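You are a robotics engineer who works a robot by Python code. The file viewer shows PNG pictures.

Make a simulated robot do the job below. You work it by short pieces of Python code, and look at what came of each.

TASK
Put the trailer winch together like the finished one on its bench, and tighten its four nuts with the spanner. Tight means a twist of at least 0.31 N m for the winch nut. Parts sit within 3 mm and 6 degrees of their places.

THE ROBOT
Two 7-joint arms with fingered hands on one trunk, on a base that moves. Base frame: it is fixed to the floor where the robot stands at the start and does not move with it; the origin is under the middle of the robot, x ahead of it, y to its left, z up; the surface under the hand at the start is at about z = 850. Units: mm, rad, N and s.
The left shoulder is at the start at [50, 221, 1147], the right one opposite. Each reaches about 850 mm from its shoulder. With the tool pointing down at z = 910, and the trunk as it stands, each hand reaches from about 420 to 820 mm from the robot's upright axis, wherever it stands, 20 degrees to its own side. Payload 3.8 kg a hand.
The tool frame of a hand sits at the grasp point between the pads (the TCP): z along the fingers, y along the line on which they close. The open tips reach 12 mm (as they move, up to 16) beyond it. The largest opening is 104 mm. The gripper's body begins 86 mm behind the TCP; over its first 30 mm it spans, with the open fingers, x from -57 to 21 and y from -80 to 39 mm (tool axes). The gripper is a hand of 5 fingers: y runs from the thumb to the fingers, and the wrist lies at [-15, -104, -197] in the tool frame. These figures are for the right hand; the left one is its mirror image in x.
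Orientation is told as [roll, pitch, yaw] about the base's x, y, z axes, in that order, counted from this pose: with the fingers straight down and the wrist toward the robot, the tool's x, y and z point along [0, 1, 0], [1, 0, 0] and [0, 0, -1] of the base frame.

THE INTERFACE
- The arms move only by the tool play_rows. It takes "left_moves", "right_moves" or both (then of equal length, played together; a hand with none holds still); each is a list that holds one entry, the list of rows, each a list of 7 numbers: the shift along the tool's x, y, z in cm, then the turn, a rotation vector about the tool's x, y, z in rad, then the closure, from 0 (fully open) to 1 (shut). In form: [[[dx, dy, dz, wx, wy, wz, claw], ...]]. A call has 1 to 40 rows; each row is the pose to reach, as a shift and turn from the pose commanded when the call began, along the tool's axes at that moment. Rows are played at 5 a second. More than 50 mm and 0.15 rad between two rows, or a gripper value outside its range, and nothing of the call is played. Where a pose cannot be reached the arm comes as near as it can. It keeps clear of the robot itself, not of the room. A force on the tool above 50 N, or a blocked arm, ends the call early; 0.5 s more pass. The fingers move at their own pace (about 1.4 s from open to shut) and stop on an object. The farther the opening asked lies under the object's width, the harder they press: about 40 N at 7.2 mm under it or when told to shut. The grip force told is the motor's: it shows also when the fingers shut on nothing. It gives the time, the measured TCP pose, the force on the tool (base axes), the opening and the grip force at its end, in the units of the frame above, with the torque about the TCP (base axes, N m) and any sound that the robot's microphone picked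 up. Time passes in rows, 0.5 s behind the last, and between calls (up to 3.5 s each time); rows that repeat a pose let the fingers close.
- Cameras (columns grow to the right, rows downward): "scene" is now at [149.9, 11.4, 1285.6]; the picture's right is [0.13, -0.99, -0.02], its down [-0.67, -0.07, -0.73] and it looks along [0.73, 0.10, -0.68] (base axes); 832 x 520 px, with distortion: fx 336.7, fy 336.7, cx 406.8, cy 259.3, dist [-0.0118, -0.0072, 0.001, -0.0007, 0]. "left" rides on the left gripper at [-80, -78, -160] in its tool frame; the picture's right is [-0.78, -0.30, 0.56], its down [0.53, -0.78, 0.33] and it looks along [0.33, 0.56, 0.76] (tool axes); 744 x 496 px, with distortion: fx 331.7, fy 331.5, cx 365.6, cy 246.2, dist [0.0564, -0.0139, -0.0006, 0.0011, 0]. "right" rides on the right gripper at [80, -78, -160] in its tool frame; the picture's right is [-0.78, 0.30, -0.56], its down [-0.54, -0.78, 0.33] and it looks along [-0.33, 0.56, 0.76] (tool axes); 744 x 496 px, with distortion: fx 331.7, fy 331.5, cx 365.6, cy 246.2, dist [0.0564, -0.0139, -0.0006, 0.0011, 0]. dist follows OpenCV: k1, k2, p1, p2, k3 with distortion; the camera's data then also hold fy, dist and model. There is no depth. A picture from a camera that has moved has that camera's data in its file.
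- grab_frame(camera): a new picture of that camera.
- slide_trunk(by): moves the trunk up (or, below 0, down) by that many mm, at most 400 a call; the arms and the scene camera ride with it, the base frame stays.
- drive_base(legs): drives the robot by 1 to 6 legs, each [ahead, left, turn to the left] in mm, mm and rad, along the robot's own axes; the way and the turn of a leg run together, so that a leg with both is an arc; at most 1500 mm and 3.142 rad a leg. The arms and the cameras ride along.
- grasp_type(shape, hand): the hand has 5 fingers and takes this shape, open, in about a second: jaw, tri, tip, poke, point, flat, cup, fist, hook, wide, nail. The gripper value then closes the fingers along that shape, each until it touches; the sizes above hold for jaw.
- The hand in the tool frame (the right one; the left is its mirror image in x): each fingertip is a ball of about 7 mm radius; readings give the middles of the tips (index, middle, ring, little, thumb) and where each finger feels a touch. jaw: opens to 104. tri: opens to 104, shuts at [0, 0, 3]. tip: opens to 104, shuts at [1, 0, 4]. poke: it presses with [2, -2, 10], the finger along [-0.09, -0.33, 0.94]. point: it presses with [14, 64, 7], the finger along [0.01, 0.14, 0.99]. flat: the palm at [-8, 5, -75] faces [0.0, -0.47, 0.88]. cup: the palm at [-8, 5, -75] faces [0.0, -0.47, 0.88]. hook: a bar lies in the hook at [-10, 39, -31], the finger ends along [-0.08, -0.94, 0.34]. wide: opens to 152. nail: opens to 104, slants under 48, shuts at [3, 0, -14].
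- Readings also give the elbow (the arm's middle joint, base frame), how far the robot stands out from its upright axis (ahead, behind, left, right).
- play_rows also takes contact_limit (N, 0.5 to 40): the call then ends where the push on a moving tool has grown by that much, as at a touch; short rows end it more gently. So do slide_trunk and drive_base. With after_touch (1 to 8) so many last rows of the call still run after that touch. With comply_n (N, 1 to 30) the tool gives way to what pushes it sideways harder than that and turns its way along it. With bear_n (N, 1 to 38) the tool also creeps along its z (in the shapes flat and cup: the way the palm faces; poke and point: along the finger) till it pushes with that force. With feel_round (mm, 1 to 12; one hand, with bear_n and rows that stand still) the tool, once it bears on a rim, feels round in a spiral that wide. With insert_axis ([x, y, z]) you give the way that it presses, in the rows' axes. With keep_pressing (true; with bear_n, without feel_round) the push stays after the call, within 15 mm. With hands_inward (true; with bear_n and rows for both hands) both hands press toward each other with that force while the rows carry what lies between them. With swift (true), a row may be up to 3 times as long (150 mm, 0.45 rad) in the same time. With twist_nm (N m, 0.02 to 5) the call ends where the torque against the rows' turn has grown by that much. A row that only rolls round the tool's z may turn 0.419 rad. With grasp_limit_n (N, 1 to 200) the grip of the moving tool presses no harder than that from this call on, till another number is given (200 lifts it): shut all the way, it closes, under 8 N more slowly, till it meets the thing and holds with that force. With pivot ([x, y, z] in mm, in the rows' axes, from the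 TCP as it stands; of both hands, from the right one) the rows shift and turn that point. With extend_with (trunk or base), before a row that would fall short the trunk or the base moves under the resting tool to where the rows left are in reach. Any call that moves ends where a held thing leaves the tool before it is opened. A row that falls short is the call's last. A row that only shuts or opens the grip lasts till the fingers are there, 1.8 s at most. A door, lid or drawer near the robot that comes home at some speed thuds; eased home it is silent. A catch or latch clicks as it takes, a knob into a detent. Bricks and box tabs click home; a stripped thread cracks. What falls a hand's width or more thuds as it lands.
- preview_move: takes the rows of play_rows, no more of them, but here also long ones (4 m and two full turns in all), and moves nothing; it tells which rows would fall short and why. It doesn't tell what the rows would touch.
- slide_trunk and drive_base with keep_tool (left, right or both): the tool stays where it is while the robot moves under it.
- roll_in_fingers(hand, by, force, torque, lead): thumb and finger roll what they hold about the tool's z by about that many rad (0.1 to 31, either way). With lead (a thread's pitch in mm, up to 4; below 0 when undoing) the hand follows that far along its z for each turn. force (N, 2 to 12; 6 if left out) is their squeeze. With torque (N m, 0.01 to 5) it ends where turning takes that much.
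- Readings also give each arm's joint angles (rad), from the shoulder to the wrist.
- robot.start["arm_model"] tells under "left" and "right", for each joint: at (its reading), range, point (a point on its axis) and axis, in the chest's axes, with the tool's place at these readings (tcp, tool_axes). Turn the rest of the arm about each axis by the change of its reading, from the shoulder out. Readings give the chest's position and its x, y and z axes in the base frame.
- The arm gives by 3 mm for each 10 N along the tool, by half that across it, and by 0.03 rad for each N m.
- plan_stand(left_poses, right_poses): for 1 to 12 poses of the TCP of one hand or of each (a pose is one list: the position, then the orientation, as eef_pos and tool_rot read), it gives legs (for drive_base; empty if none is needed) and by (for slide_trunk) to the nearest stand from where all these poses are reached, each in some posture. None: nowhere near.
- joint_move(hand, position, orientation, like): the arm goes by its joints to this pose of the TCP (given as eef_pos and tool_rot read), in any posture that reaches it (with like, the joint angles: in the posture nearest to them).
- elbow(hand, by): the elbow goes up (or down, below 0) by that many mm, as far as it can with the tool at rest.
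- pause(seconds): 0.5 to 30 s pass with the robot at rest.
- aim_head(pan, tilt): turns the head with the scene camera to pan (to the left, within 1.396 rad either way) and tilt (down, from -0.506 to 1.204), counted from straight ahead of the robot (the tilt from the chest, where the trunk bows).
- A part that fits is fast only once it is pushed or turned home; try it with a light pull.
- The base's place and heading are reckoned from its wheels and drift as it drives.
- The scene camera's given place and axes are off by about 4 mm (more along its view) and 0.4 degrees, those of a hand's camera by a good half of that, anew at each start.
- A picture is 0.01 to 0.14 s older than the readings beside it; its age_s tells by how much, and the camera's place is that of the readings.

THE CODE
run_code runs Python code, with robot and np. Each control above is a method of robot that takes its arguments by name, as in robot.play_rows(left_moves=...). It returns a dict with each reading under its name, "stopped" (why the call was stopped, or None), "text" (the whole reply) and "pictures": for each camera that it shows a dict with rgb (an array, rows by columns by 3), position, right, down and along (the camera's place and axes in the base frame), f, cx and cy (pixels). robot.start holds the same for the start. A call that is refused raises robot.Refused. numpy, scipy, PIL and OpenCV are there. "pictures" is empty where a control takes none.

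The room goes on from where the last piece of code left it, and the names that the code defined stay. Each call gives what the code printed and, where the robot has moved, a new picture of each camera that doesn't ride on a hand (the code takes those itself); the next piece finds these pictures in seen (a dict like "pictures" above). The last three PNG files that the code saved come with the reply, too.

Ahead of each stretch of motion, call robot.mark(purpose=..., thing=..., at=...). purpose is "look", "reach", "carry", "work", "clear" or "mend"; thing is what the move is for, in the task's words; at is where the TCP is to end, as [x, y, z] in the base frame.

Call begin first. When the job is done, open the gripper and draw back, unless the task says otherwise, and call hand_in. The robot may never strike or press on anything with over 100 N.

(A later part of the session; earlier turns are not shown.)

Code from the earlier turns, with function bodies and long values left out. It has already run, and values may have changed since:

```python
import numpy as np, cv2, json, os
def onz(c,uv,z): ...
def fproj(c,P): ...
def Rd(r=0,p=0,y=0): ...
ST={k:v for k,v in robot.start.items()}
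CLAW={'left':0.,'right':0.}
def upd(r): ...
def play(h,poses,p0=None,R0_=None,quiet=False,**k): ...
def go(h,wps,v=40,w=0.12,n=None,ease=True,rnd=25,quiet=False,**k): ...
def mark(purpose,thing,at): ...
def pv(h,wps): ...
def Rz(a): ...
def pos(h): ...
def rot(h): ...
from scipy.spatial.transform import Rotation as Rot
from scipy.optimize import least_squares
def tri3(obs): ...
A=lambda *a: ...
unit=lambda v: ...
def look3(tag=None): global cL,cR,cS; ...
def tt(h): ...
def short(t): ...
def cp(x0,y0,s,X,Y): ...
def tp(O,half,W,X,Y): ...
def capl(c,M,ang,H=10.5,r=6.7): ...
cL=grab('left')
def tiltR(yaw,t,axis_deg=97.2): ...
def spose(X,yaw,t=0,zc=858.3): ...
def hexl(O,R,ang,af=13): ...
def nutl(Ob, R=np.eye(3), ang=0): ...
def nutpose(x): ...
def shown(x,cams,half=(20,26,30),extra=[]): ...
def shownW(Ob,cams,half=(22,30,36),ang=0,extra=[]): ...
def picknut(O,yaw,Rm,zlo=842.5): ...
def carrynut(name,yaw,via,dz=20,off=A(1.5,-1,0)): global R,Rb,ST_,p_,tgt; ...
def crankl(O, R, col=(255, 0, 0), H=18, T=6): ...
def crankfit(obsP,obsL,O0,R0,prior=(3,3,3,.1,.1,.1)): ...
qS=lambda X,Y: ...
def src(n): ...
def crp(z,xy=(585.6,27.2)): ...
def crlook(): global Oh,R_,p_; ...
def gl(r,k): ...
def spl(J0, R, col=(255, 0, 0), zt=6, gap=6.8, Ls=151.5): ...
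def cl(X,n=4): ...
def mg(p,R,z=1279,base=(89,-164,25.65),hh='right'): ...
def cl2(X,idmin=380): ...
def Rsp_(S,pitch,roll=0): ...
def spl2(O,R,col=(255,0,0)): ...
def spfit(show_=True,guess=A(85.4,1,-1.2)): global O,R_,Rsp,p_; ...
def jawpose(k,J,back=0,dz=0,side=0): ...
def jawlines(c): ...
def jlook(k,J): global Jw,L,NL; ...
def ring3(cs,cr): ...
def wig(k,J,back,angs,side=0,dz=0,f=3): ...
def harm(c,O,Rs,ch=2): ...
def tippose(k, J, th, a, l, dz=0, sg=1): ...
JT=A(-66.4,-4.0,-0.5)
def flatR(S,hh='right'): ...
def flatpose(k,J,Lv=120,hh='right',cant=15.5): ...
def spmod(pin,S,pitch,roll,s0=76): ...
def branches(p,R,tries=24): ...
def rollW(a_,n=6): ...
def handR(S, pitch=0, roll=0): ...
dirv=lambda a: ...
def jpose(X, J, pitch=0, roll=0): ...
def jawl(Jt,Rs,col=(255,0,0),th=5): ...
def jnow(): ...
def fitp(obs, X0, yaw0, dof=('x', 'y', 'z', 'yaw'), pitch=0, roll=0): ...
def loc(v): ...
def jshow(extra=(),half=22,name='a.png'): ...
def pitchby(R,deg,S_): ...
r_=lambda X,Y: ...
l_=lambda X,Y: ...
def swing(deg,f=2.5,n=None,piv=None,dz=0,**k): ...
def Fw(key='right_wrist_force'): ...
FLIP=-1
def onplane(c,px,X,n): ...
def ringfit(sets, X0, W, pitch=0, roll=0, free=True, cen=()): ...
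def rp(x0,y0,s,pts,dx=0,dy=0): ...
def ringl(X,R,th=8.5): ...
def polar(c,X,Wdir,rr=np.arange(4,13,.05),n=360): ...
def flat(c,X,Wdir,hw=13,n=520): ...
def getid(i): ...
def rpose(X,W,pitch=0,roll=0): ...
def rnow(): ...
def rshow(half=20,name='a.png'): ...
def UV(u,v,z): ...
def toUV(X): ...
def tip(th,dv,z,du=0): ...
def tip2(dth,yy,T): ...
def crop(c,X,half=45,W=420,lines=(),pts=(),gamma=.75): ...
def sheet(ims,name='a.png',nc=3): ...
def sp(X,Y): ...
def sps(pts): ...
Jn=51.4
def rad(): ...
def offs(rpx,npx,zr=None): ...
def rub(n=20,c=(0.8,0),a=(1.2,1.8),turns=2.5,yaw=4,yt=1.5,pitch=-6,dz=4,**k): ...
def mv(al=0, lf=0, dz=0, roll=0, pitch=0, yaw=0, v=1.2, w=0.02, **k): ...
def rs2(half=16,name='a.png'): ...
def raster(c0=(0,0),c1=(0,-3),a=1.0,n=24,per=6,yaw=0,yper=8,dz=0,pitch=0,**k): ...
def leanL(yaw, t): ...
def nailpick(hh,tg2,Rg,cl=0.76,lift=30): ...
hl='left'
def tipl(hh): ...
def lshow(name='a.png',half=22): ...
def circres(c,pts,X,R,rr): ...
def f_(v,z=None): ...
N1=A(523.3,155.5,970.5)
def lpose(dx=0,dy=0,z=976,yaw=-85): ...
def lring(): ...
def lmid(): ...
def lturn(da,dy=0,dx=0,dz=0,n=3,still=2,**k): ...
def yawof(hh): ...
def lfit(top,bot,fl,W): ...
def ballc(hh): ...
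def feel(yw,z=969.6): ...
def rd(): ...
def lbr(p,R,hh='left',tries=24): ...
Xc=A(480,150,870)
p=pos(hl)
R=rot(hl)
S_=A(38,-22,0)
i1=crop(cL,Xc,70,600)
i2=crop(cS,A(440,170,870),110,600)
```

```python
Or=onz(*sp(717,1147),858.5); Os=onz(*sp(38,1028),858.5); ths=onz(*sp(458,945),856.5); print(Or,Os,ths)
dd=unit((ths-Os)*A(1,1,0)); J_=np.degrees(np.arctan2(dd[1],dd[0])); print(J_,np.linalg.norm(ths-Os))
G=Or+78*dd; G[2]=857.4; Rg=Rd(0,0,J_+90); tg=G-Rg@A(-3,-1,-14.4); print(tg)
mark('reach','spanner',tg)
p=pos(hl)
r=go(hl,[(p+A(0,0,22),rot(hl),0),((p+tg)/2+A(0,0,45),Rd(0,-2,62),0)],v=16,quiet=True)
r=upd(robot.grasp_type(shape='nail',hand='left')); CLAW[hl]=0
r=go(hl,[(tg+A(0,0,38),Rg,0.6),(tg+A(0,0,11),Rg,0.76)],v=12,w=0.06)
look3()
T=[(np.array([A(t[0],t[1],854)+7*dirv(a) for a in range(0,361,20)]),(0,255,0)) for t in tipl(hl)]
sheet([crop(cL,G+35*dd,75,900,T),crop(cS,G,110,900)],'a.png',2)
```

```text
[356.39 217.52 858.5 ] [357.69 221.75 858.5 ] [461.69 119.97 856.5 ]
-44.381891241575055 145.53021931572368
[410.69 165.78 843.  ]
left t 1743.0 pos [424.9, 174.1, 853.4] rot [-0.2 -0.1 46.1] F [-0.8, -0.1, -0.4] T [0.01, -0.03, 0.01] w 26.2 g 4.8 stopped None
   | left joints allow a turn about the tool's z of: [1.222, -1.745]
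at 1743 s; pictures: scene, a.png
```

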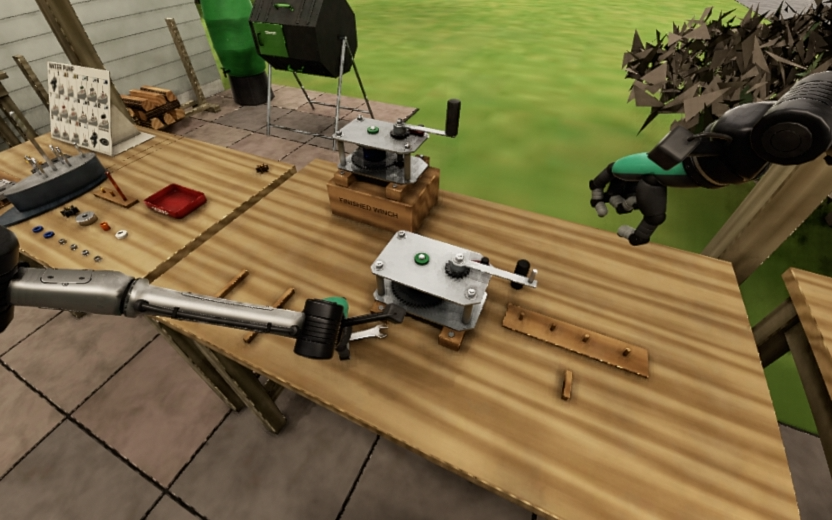

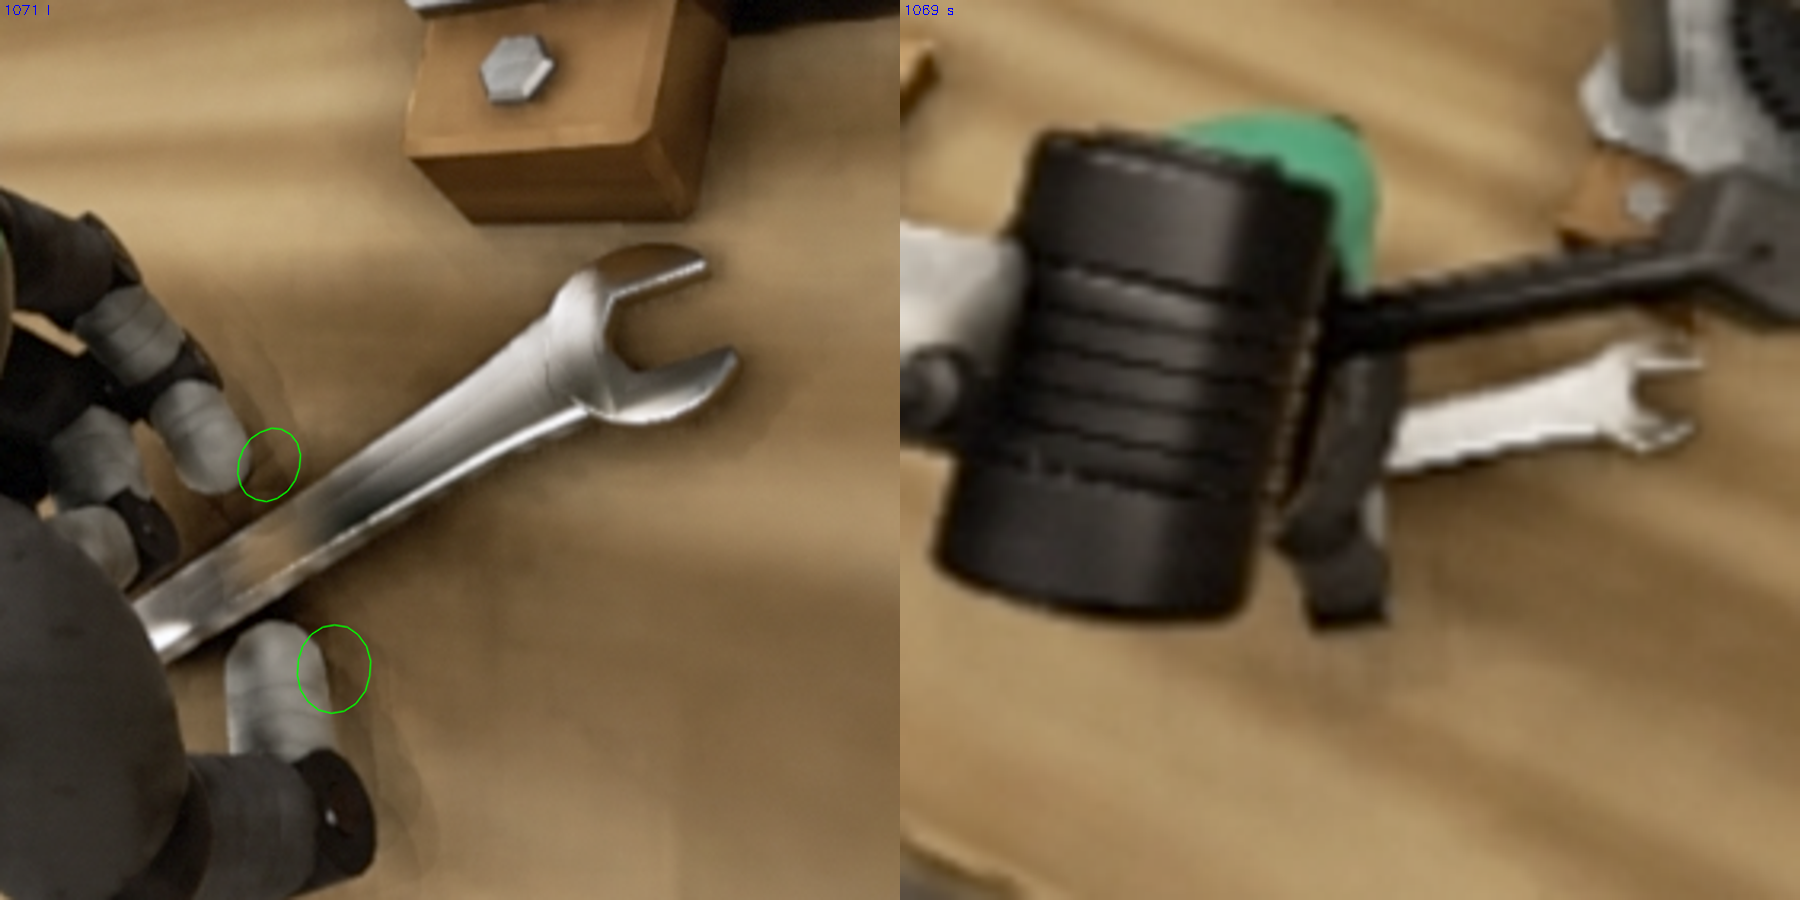

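```python
th=onz(*sp(607,335),856.3); a_=onz(*sp(200,592),855.8); b_=onz(*sp(480,398),855.5)
dd=unit((b_-a_)*A(1,1,0)); J_=np.degrees(np.arctan2(dd[1],dd[0])); G=a_+dd*((th-a_)@dd-68.0); G[2]=857.4
print(th,J_,G,lmid())
Rg=Rd(0,0,J_+90); Rg=Rot.from_rotvec(Rg[:,0]*np.radians(-3)).as_matrix()@Rg
tg=G-Rg@A(-3,-1,-14.6)
p=nailpick(hl,tg,Rg,0.76,lift=25)
print(p,tt(hl),ST['left_fingertips'][0],ST['left_fingertips'][4])
look3()
sheet([crop(cL,lmid()+35*dd,75,900),crop(cS,lmid(),110,900)],'a.png',2)
```

```text
[461.61 120.7  856.3 ] -40.9363598114725 [412.85 168.27 857.4 ] [412.39 162.18 867.51]
left t 1747.2 pos [424.6, 180.5, 843.4] rot [-0.1 -2.8 50. ] F [-0.7, 0.4, 3.2] T [-0.04, 0.01, -0.01] w 8.9 g 4.8 stopped None
   | left_mean force: [-0.64, 0.39, 3.11]
   | left_touch: [[-2.8, 7.3, -11.6], -, -, -, [-2.9, -8.1, -12.2]]
   | right_mean force: [0.12, 0.06, -0.14]
   | left joints allow a turn about the tool's z of: [1.222, -1.571]
left t 1748.7 pos [423.3, 180.4, 868.3] rot [-0.1 -2.8 50. ] F [0.1, 0.7, -1.3] T [-0.01, -0.01, 0.01] w 8.0 g 4.8 stopped None
   | left_touch: [[-3.9, 4.4, -11.0], -, -, -, [-2.1, -9.5, -8.5]]
   | left joints allow a turn about the tool's z of: [1.222, -1.571]
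[411.36 172.01 843.4 ] [-3.9, 4.4, -11.0] None [-2.1, -9.5, -8.5] [-3.9, 8.8, -14.2] [-3.3, -13.2, -14.8]
at 1749 s; pictures: scene, a.png
```

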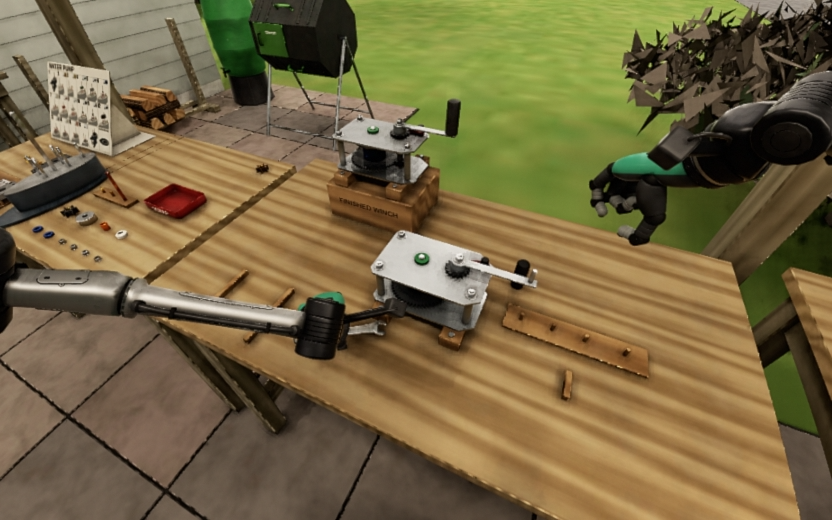

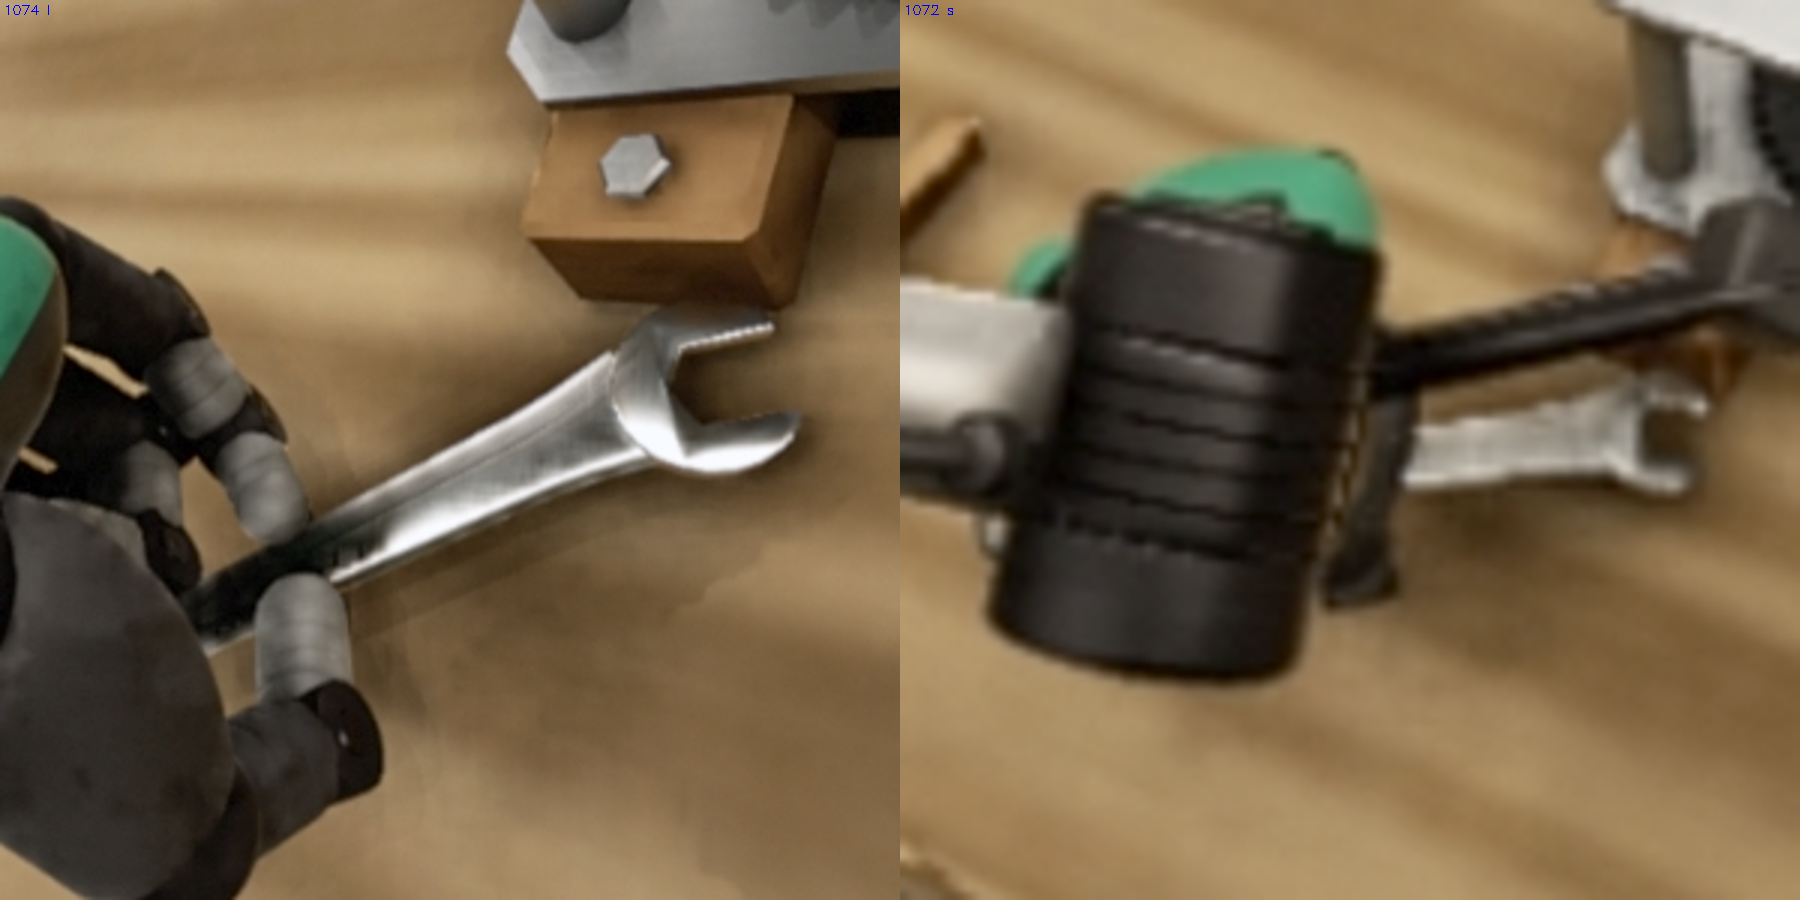

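```python
print(tri3([sp(668,388),sp(1640,432)]),tri3([sp(773,325),sp(1705,405)]),tri3([sp(798,420),sp(1695,472)]))
pin=pos(hl)+rot(hl)@A(-3,-2.5,-9.7); print('pinch',pin)
for z in (856,862,870,880): X_=onz(*sp(668,388),z); print(z,X_,np.linalg.norm(X_-pin))
for z in (856,862,870,880): print(z,np.linalg.norm(onz(*sp(773,325),z)-onz(*sp(798,420),z)))
```

```text
(array([463.42, 125.68, 860.06]), [0.5, 0.5]) (array([473.04, 110.79, 871.05]), [1.7, 1.7]) (array([462.71, 106.73, 858.74]), [2.2, 2.2])
pinch [410.38 167.73 877.87]
856 [464.59 126.84 856.  ] 71.3303243706696
862 [462.82 124.26 862.  ] 69.9361293136086
870 [460.47 120.82 870.  ] 69.07160832851908
880 [457.53 116.52 880.  ] 69.63886669896844
856 17.483349439700227
862 16.847283676205283
870 15.999195991545424
880 14.939086385720577
at 1749 s; pictures: none, as the robot has not moved
```

```python
mark('mend','spanner',tg+4*dd)
r=go(hl,[(tg+A(0,0,1.5),Rg,1)],v=7,contact_limit=3,quiet=True); print(pos(hl)-tg,r['stopped'])
p=pos(hl)
r=play(hl,[(p,Rg,0.84),(p,Rg,0.78),(p+A(0,0,1.5),Rg,0.77),(p+A(0,0,2.5)+2*dd,Rg,0.77),(p+A(0,0,2.5)+3.5*dd,Rg,0.77)],quiet=True)
look3()
T=[(np.array([A(t[0],t[1],854)+7*dirv(a) for a in range(0,361,20)]),(0,255,0)) for t in tipl(hl)]
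sheet([crop(cL,G+35*dd,75,900,T),crop(cS,G,110,900)],'a.png',2); print(lmid(),ST['left_touch'])
```

```text
[ 0.91 -0.47  2.73] stopped in row 6 (left hand): the force on the tool changed by as much as was asked; the commanded pose now lies on the row's line, as far along as the tool got
[416.19 167.33 863.24] [[-3.1, 6.1, -9.1], None, None, None, [0.4, -7.1, -9.4]]
at 1753 s; pictures: scene, a.png
```

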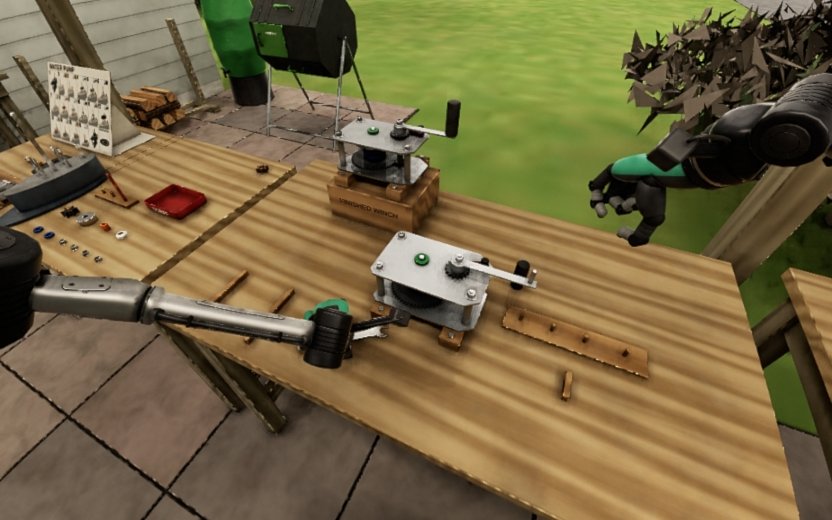

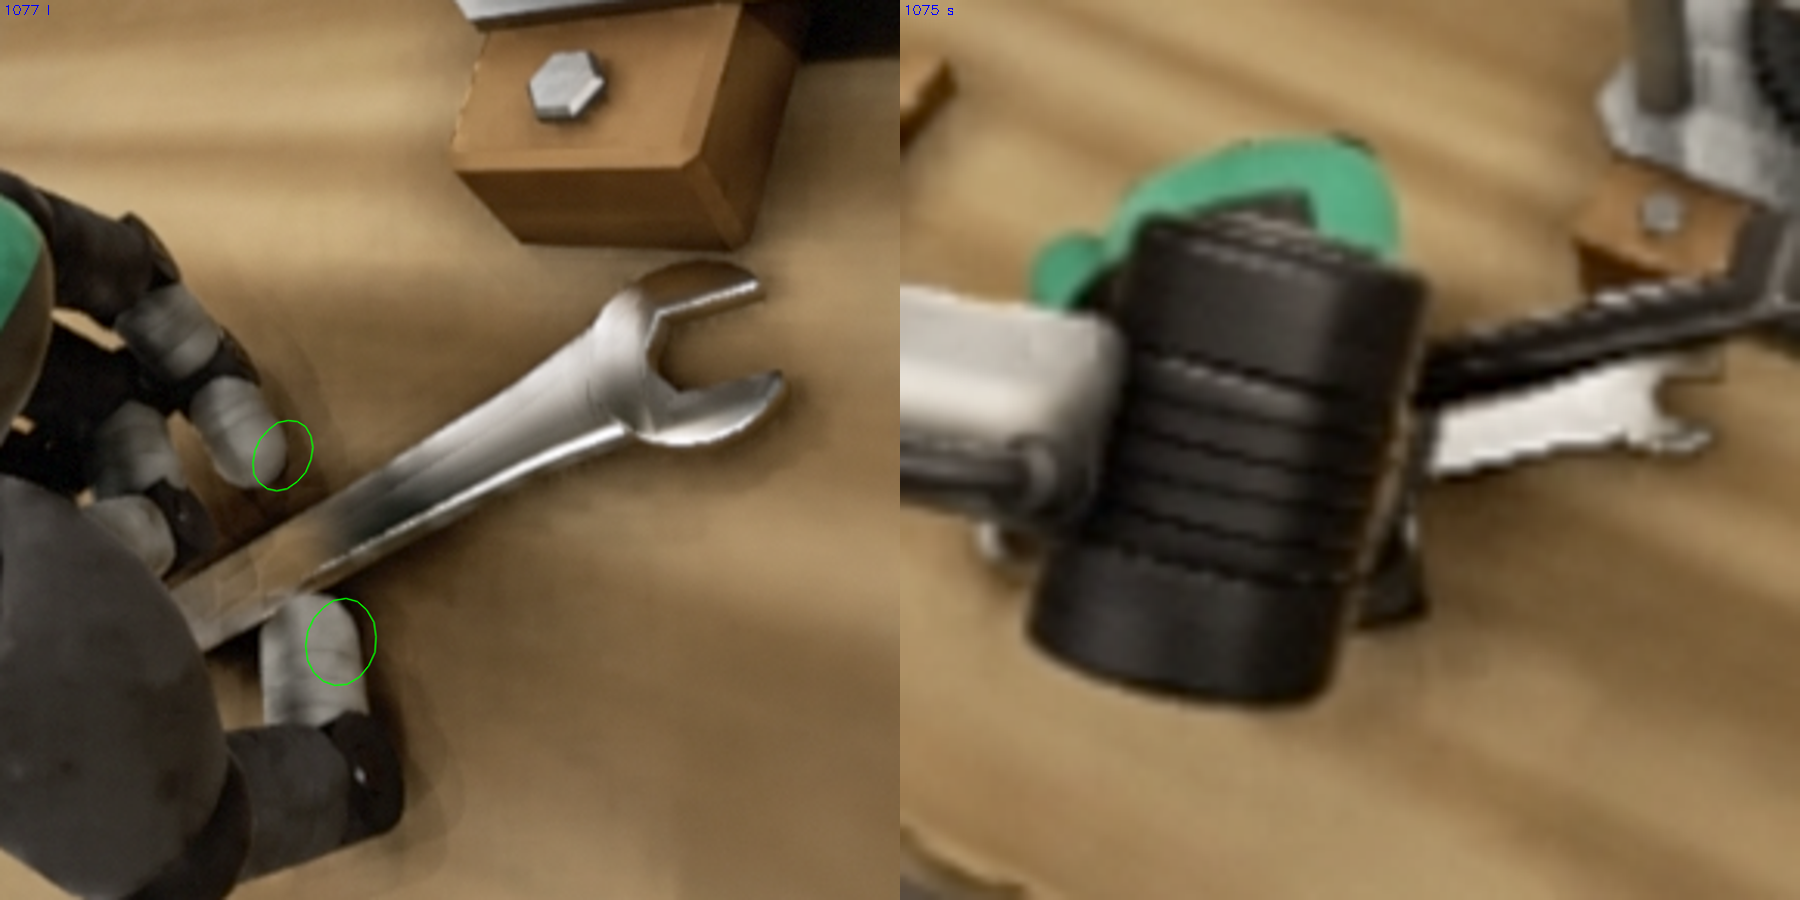

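```python
th=onz(*sp(647,352),856.3); a_=onz(*sp(230,592),855.8); b_=onz(*sp(520,420),855.5)
dd=unit((b_-a_)*A(1,1,0)); J_=np.degrees(np.arctan2(dd[1],dd[0])); G=a_+dd*((th-a_)@dd-66.3); G[2]=857.4
print(th,J_,G,lmid(),(th-lmid())@dd)
Rg=Rd(0,0,J_+90); Rg=Rot.from_rotvec(Rg[:,0]*np.radians(-2)).as_matrix()@Rg
tg=G-Rg@A(-3,-1,-14.6)
p=nailpick(hl,tg,Rg,0.77,lift=0)
pin=pos(hl)+rot(hl)@(A(*ST['left_touch'][0])+A(*ST['left_touch'][4]))/2; print('dist',(th-pin)@dd,(th-lmid())@dd)
if ST['left_gripper_width']>5: r=go(hl,[(p+A(0,0,22),rot(hl),1)],v=6)
print(tt(hl),ST['left_fingertips'][0],ST['left_fingertips'][4])
look3()
sheet([crop(cL,lmid()+35*dd,75,900),crop(cS,lmid(),110,900)],'a.png',2)
```

```text
[463.87 121.47 856.3 ] -41.246494716143374 [415.01 166.31 857.4 ] [416.19 167.33 863.24] 66.07974743889848
left t 1756.1 pos [426.4, 177.0, 842.6] rot [-0.2 -2.1 49.4] F [-0.1, -0.3, 4.4] T [-0.01, -0.02, -0.04] w 8.3 g 4.7 stopped None
   | left_mean force: [0.14, 0.37, 3.08]
   | left_touch: [[-4.0, 5.7, -10.9], -, -, -, [-3.4, -9.0, -11.9]]
   | right_mean force: [0.04, 0.1, -0.31]
   | left joints allow a turn about the tool's z of: [1.222, -1.745]
dist 65.50013580099255 65.36206694799442
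left t 1757.6 pos [426.9, 176.4, 861.3] rot [-0.1 -2.1 49.4] F [0.7, -0.2, -1.1] T [0.02, 0.02, 0.01] w 6.7 g 5.1 stopped None
   | left_touch: [[-2.6, 5.1, -10.2], -, -, -, [-1.8, -7.8, -8.3]]
   | left joints allow a turn about the tool's z of: [1.222, -1.571]
[-2.6, 5.1, -10.2] None [-1.8, -7.8, -8.3] [-3.7, 9.7, -13.9] [-3.1, -13.4, -15.0]
at 1758 s; pictures: scene, a.png
```

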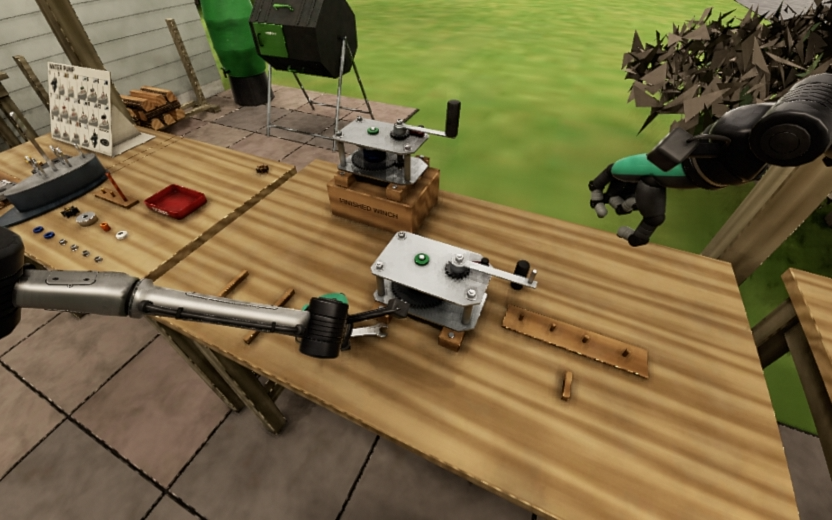

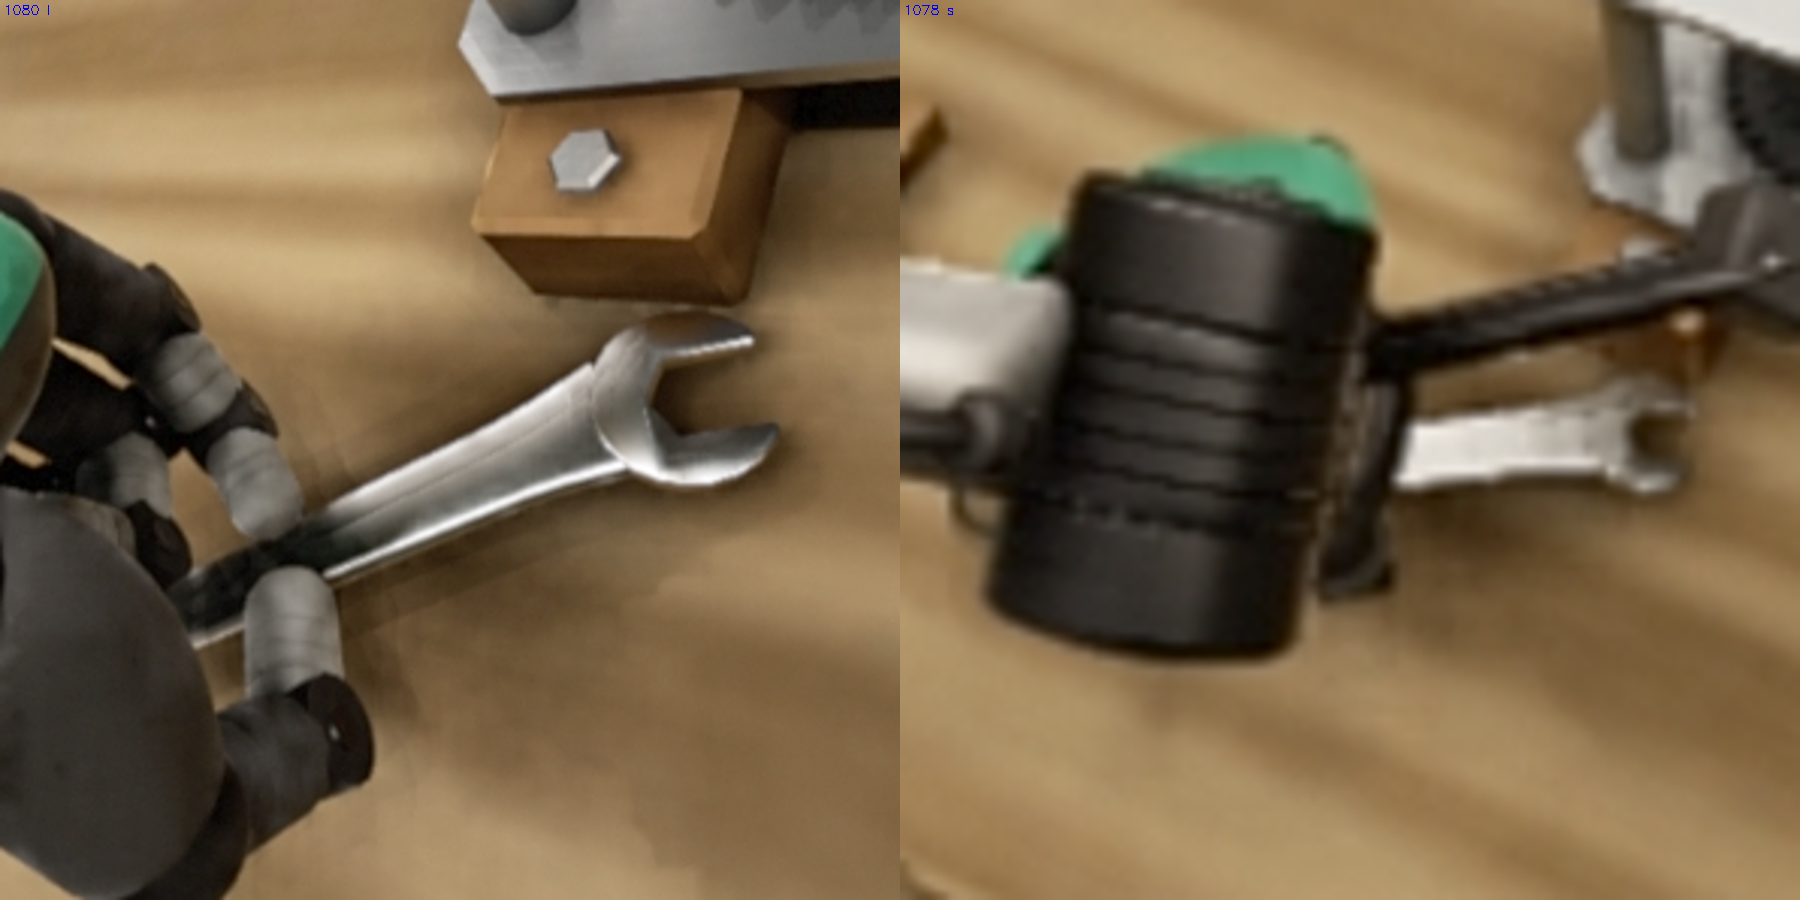

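```python
print(tri3([sp(652,400),sp(1632,437)]))
def spts():
    Rj=Rz(np.radians(15.5*FLIP)); Jt=A(152.8,2.8*FLIP,-1.2)
    return {k:Jt+Rj@A(*v) for k,v in dict(tipL=(9,6.8,0),inL=(-4,6.8,0),throat=(-7.5,0,0),inR=(-4,-6.8,0),tipR=(9,-6.8,0)).items()}
SPT=spts(); print({k:np.round(v,1) for k,v in SPT.items()})
def lpin(): return pos(hl)+rot(hl)@A(-2.6,-1.5,-9.5)
def jfit(obs,pinw=0.5,s0=79,J0=None):
    # obs: list of (sheetX,sheetY,name); spanner centre line passes through the pinch
    ob=[(*sp(x,y),SPT[n]) for x,y,n in obs]; pin=lpin(); J0=yawof(hl)-90 if J0 is None else J0
    def un(v): R=Rsp_(J0+v[0],v[1],v[2]); return pin+R@A(-s0-v[3],v[4],4+v[5]),R
    def f(v):
        O,R=un(v); return np.r_[np.concatenate([(fproj(c,O+R@P_)[0]-np.array(q))*(1 if c['cam']!='scene' else .5) for c,q,P_ in ob]),0.1*v[3],pinw*v[4],pinw*v[5]]
    s=least_squares(f,np.zeros(6)); O,R=un(s.x); Jc=O+R@A(152.8,2.8*FLIP,-4.3)
    print('J %.1f pitch %.1f roll %.1f s %.1f'%(J0+s.x[0],s.x[1],s.x[2],s0+s.x[3]),'jaw centre',np.round(Jc,1),'tool',np.round(rot(hl).T@(Jc-pos(hl)),1),'res',np.round(s.fun,1))
    return O,R,Jc
o=jfit([(752,338,'tipL'),(664,357,'inL'),(652,400,'throat'),(678,437,'inR'),(775,424,'tipR'),(1632,437,'throat')])
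sheet([crop(cL,lmid()+35*dd,75,900,spl2(o[0],o[1])),crop(cS,lmid(),110,900,spl2(o[0],o[1]))],'a.png',2)
```

```text
(array([462.  , 119.85, 859.66]), [0.0, 0.0])
{'tipL': array([163.3,   1.3,  -1.2]), 'inL': array([150.8,   4.8,  -1.2]), 'throat': array([145.6,  -0.8,  -1.2]), 'inR': array([147.1,  -8.3,  -1.2]), 'tipR': array([159.7, -11.8,  -1.2])}
J -44.0 pitch -8.4 roll 9.2 s 79.8 jaw centre [464.5 112.9 859.3] tool [-74.5  -7.7   1.8] res [ 0.4  0.4 -0.  -0.3 -1.   0.1  1.   0.2 -0.4 -0.4  0.  -0.2  0.1  0.1 -0. ]
at 1758 s; pictures: a.png
```

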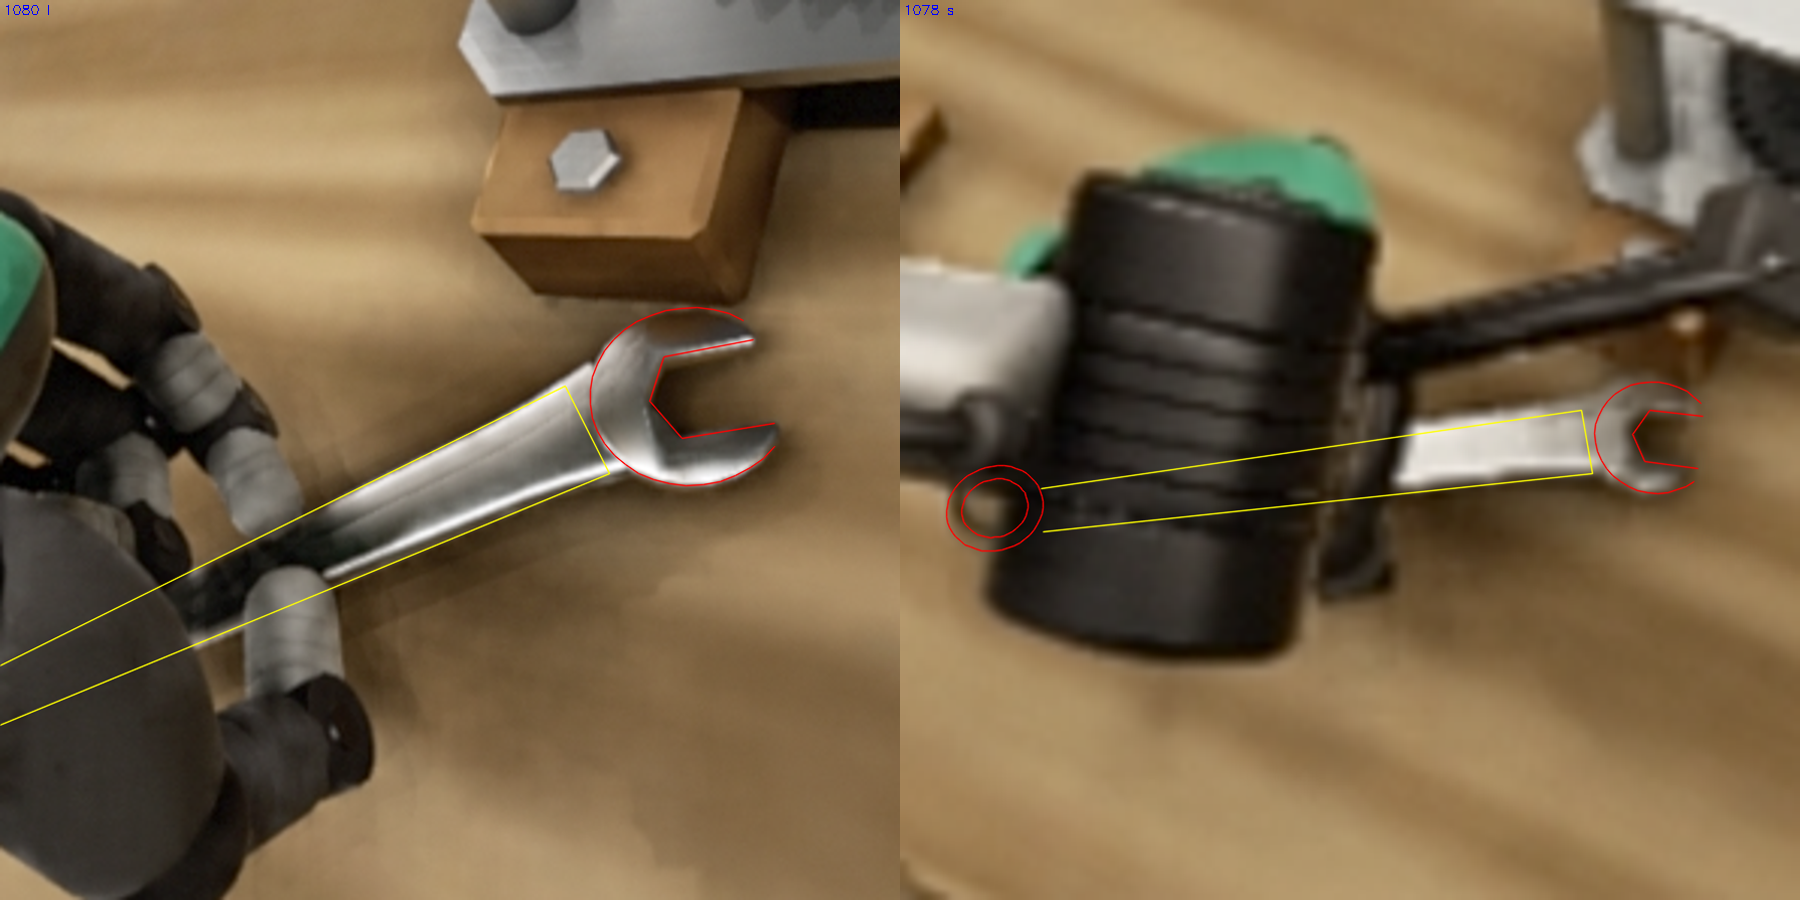

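```python
mark('carry','spanner',A(440,190,975))
p=pos(hl); R=rot(hl)
r=go(hl,[(p+A(0,4,50),R,1)],v=8)
look3()
sheet([crop(cL,lmid()+45*dd,60,900),crop(cS,lmid(),110,900)],'a.png',2)
```

```text
left t 1759.7 pos [427.0, 179.9, 912.9] rot [-0.1 -2.1 49.4] F [0.1, 0.5, -0.6] T [0.0, -0.03, 0.01] w 6.7 g 5.7 stopped None
   | left_touch: [[-3.5, 4.9, -10.1], -, -, -, [-1.9, -8.4, -7.7]]
   | left joints allow a turn about the tool's z of: [1.222, -1.571]
at 1760 s; pictures: scene, a.png
```

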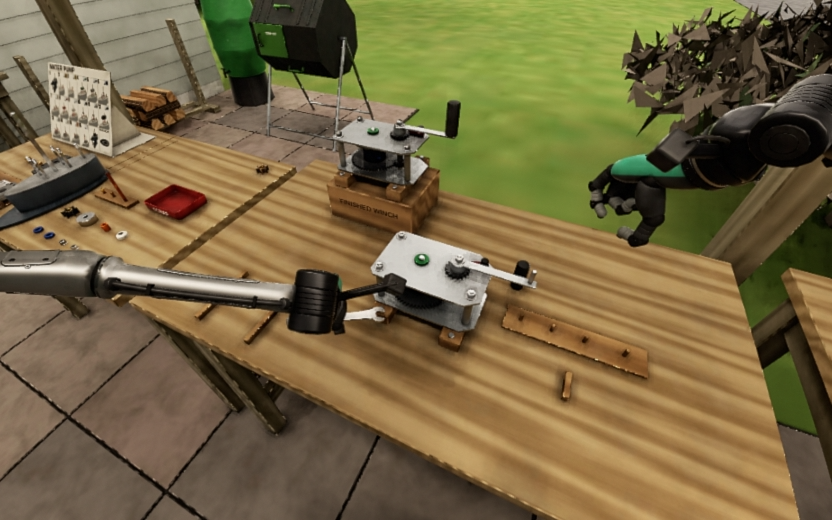

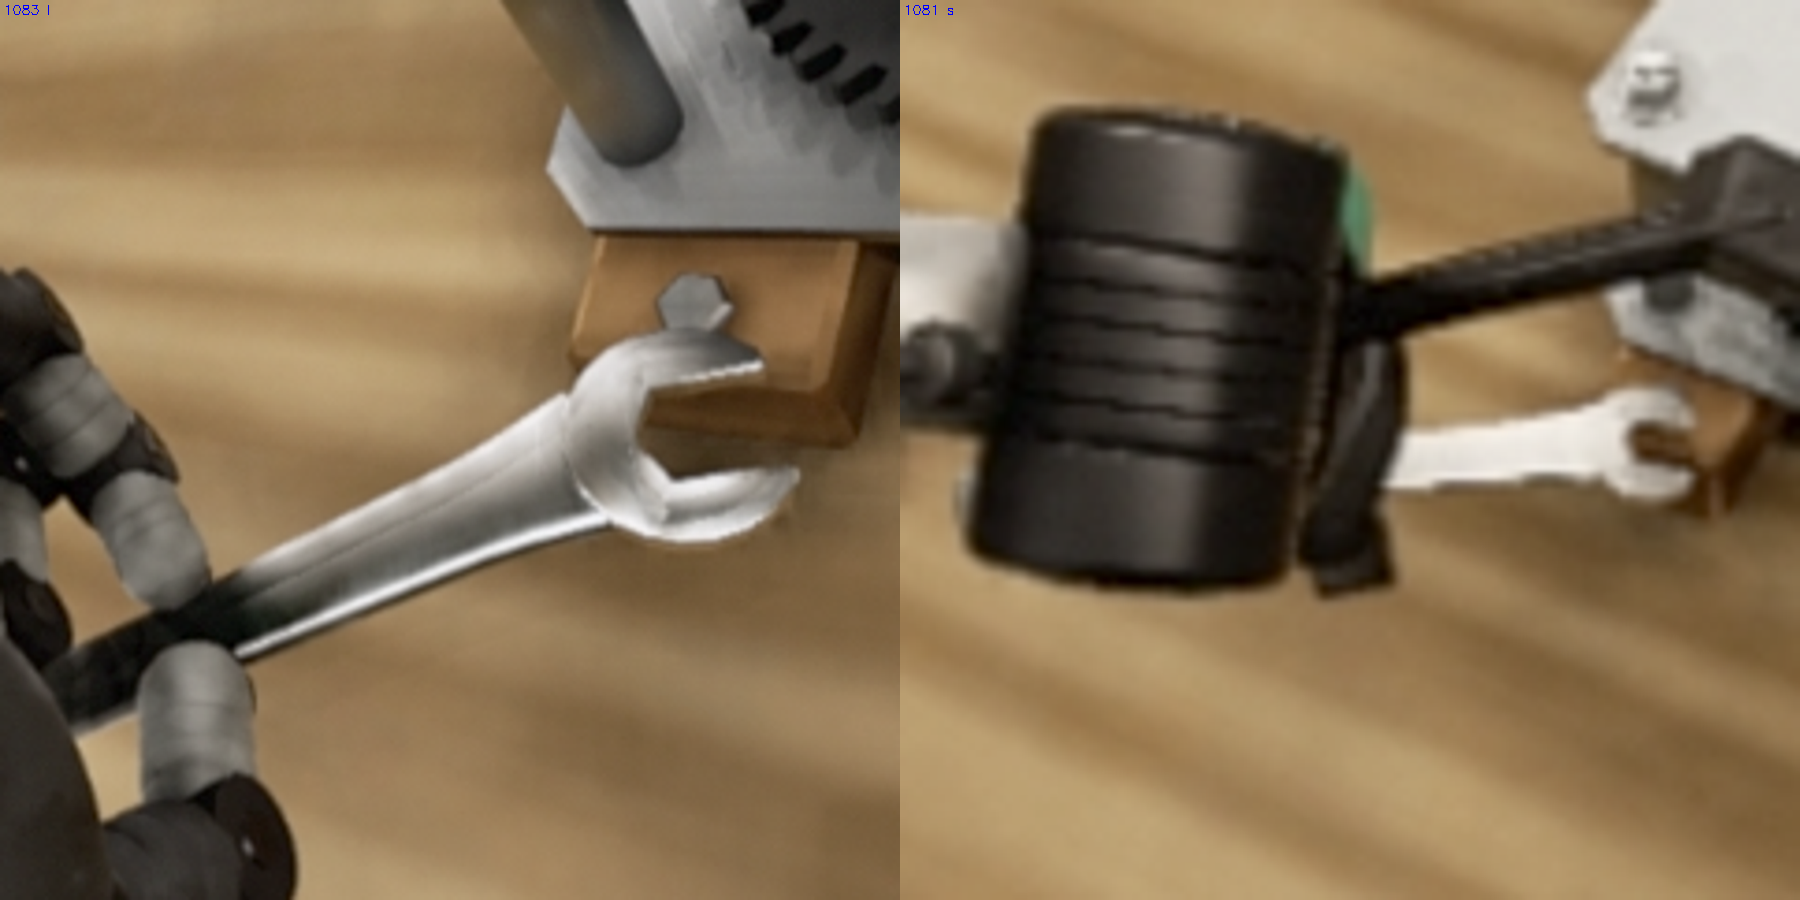

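```python
o=jfit([(762,363,'tipL'),(650,387,'inL'),(636,440,'throat'),(670,483,'inR'),(797,467,'tipR'),(1626,440,'throat')])
def setgrip(o):
    global JT,JR
    JT=rot(hl).T@(o[2]-pos(hl)); JR=rot(hl).T@o[1]
setgrip(o)
def jpose(Xj,J,pitch=0,roll=0):
    R=Rsp_(J,pitch,roll)@JR.T; return np.array(Xj,float)-R@JT,R
def jnow(): 
    R=rot(hl)@JR; return pos(hl)+rot(hl)@JT,R
NF=A(N1[0],N1[1],967.3)
for J_ in (-20,-30):
    p_,R_=jpose(NF-20*dirv(J_-15.5),J_); print(np.round(p_,1),np.round(np.degrees(Rot.from_matrix(R_@Rd().T).as_euler('xyz')),1),short(pv(hl,[(p_+A(-20,0,10),R_),(p_,R_)])))
```

```text
J -44.4 pitch -7.4 roll 5.4 s 80.4 jaw centre [462.4 114.7 912.4] tool [-74.  -10.4   0.2] res [ 0.7  0.1  0.8 -0.5 -0.6 -0.1  0.9  0.6 -1.9 -0.2  0.5  0.1  0.1 -1.   0.1]
[439.5 197.6 957.7] [-7.1  3.8 73.3] every row is in reach
[448.  211.5 957.7] [-7.1  3.8 63.3] every row is in reach
at 1760 s; pictures: scene
```

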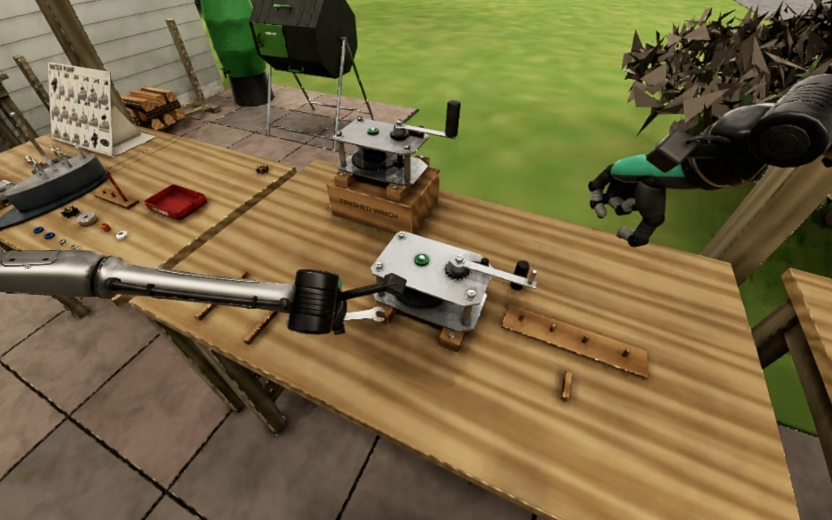

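```python
Jw=-22
p_,R_=jpose(NF-22*dirv(Jw-15.5)+A(0,0,5),Jw)
mark('carry','spanner',p_)
r=go(hl,[(p_+A(-22,-8,2),R_,1),(p_,R_,1)],v=12,w=0.06)
look3()
def jview(X=None,half=30,name='a.png'):
    X=(jnow()[0]+NF)/2 if X is None else X
    Xj,R=jnow(); L=spl2(Xj-R@A(152.8,2.8*FLIP,-4.3),R)[:2]+nutl(NF-A(0,0,5.8),ang=Jn+30)[:2]
    sheet([crop(cL,X,half,900),crop(cS,X,half*1.3,900),crop(cL,X,half,900,L),crop(cS,X,half*1.3,900,L)],name,2)
jview()
```

```text
left t 1762.6 pos [452.2, 211.1, 963.1] rot [-6.9  3.9 72.2] F [-0.1, -1.8, -1.2] T [0.02, 0.01, -0.03] w 6.7 g 4.7 stopped None
   | left_touch: [[-4.6, 4.3, -10.7], -, -, -, [-2.3, -8.6, -8.8]]
   | left joints allow a turn about the tool's z of: [1.396, -1.396]
at 1763 s; pictures: scene, a.png
```

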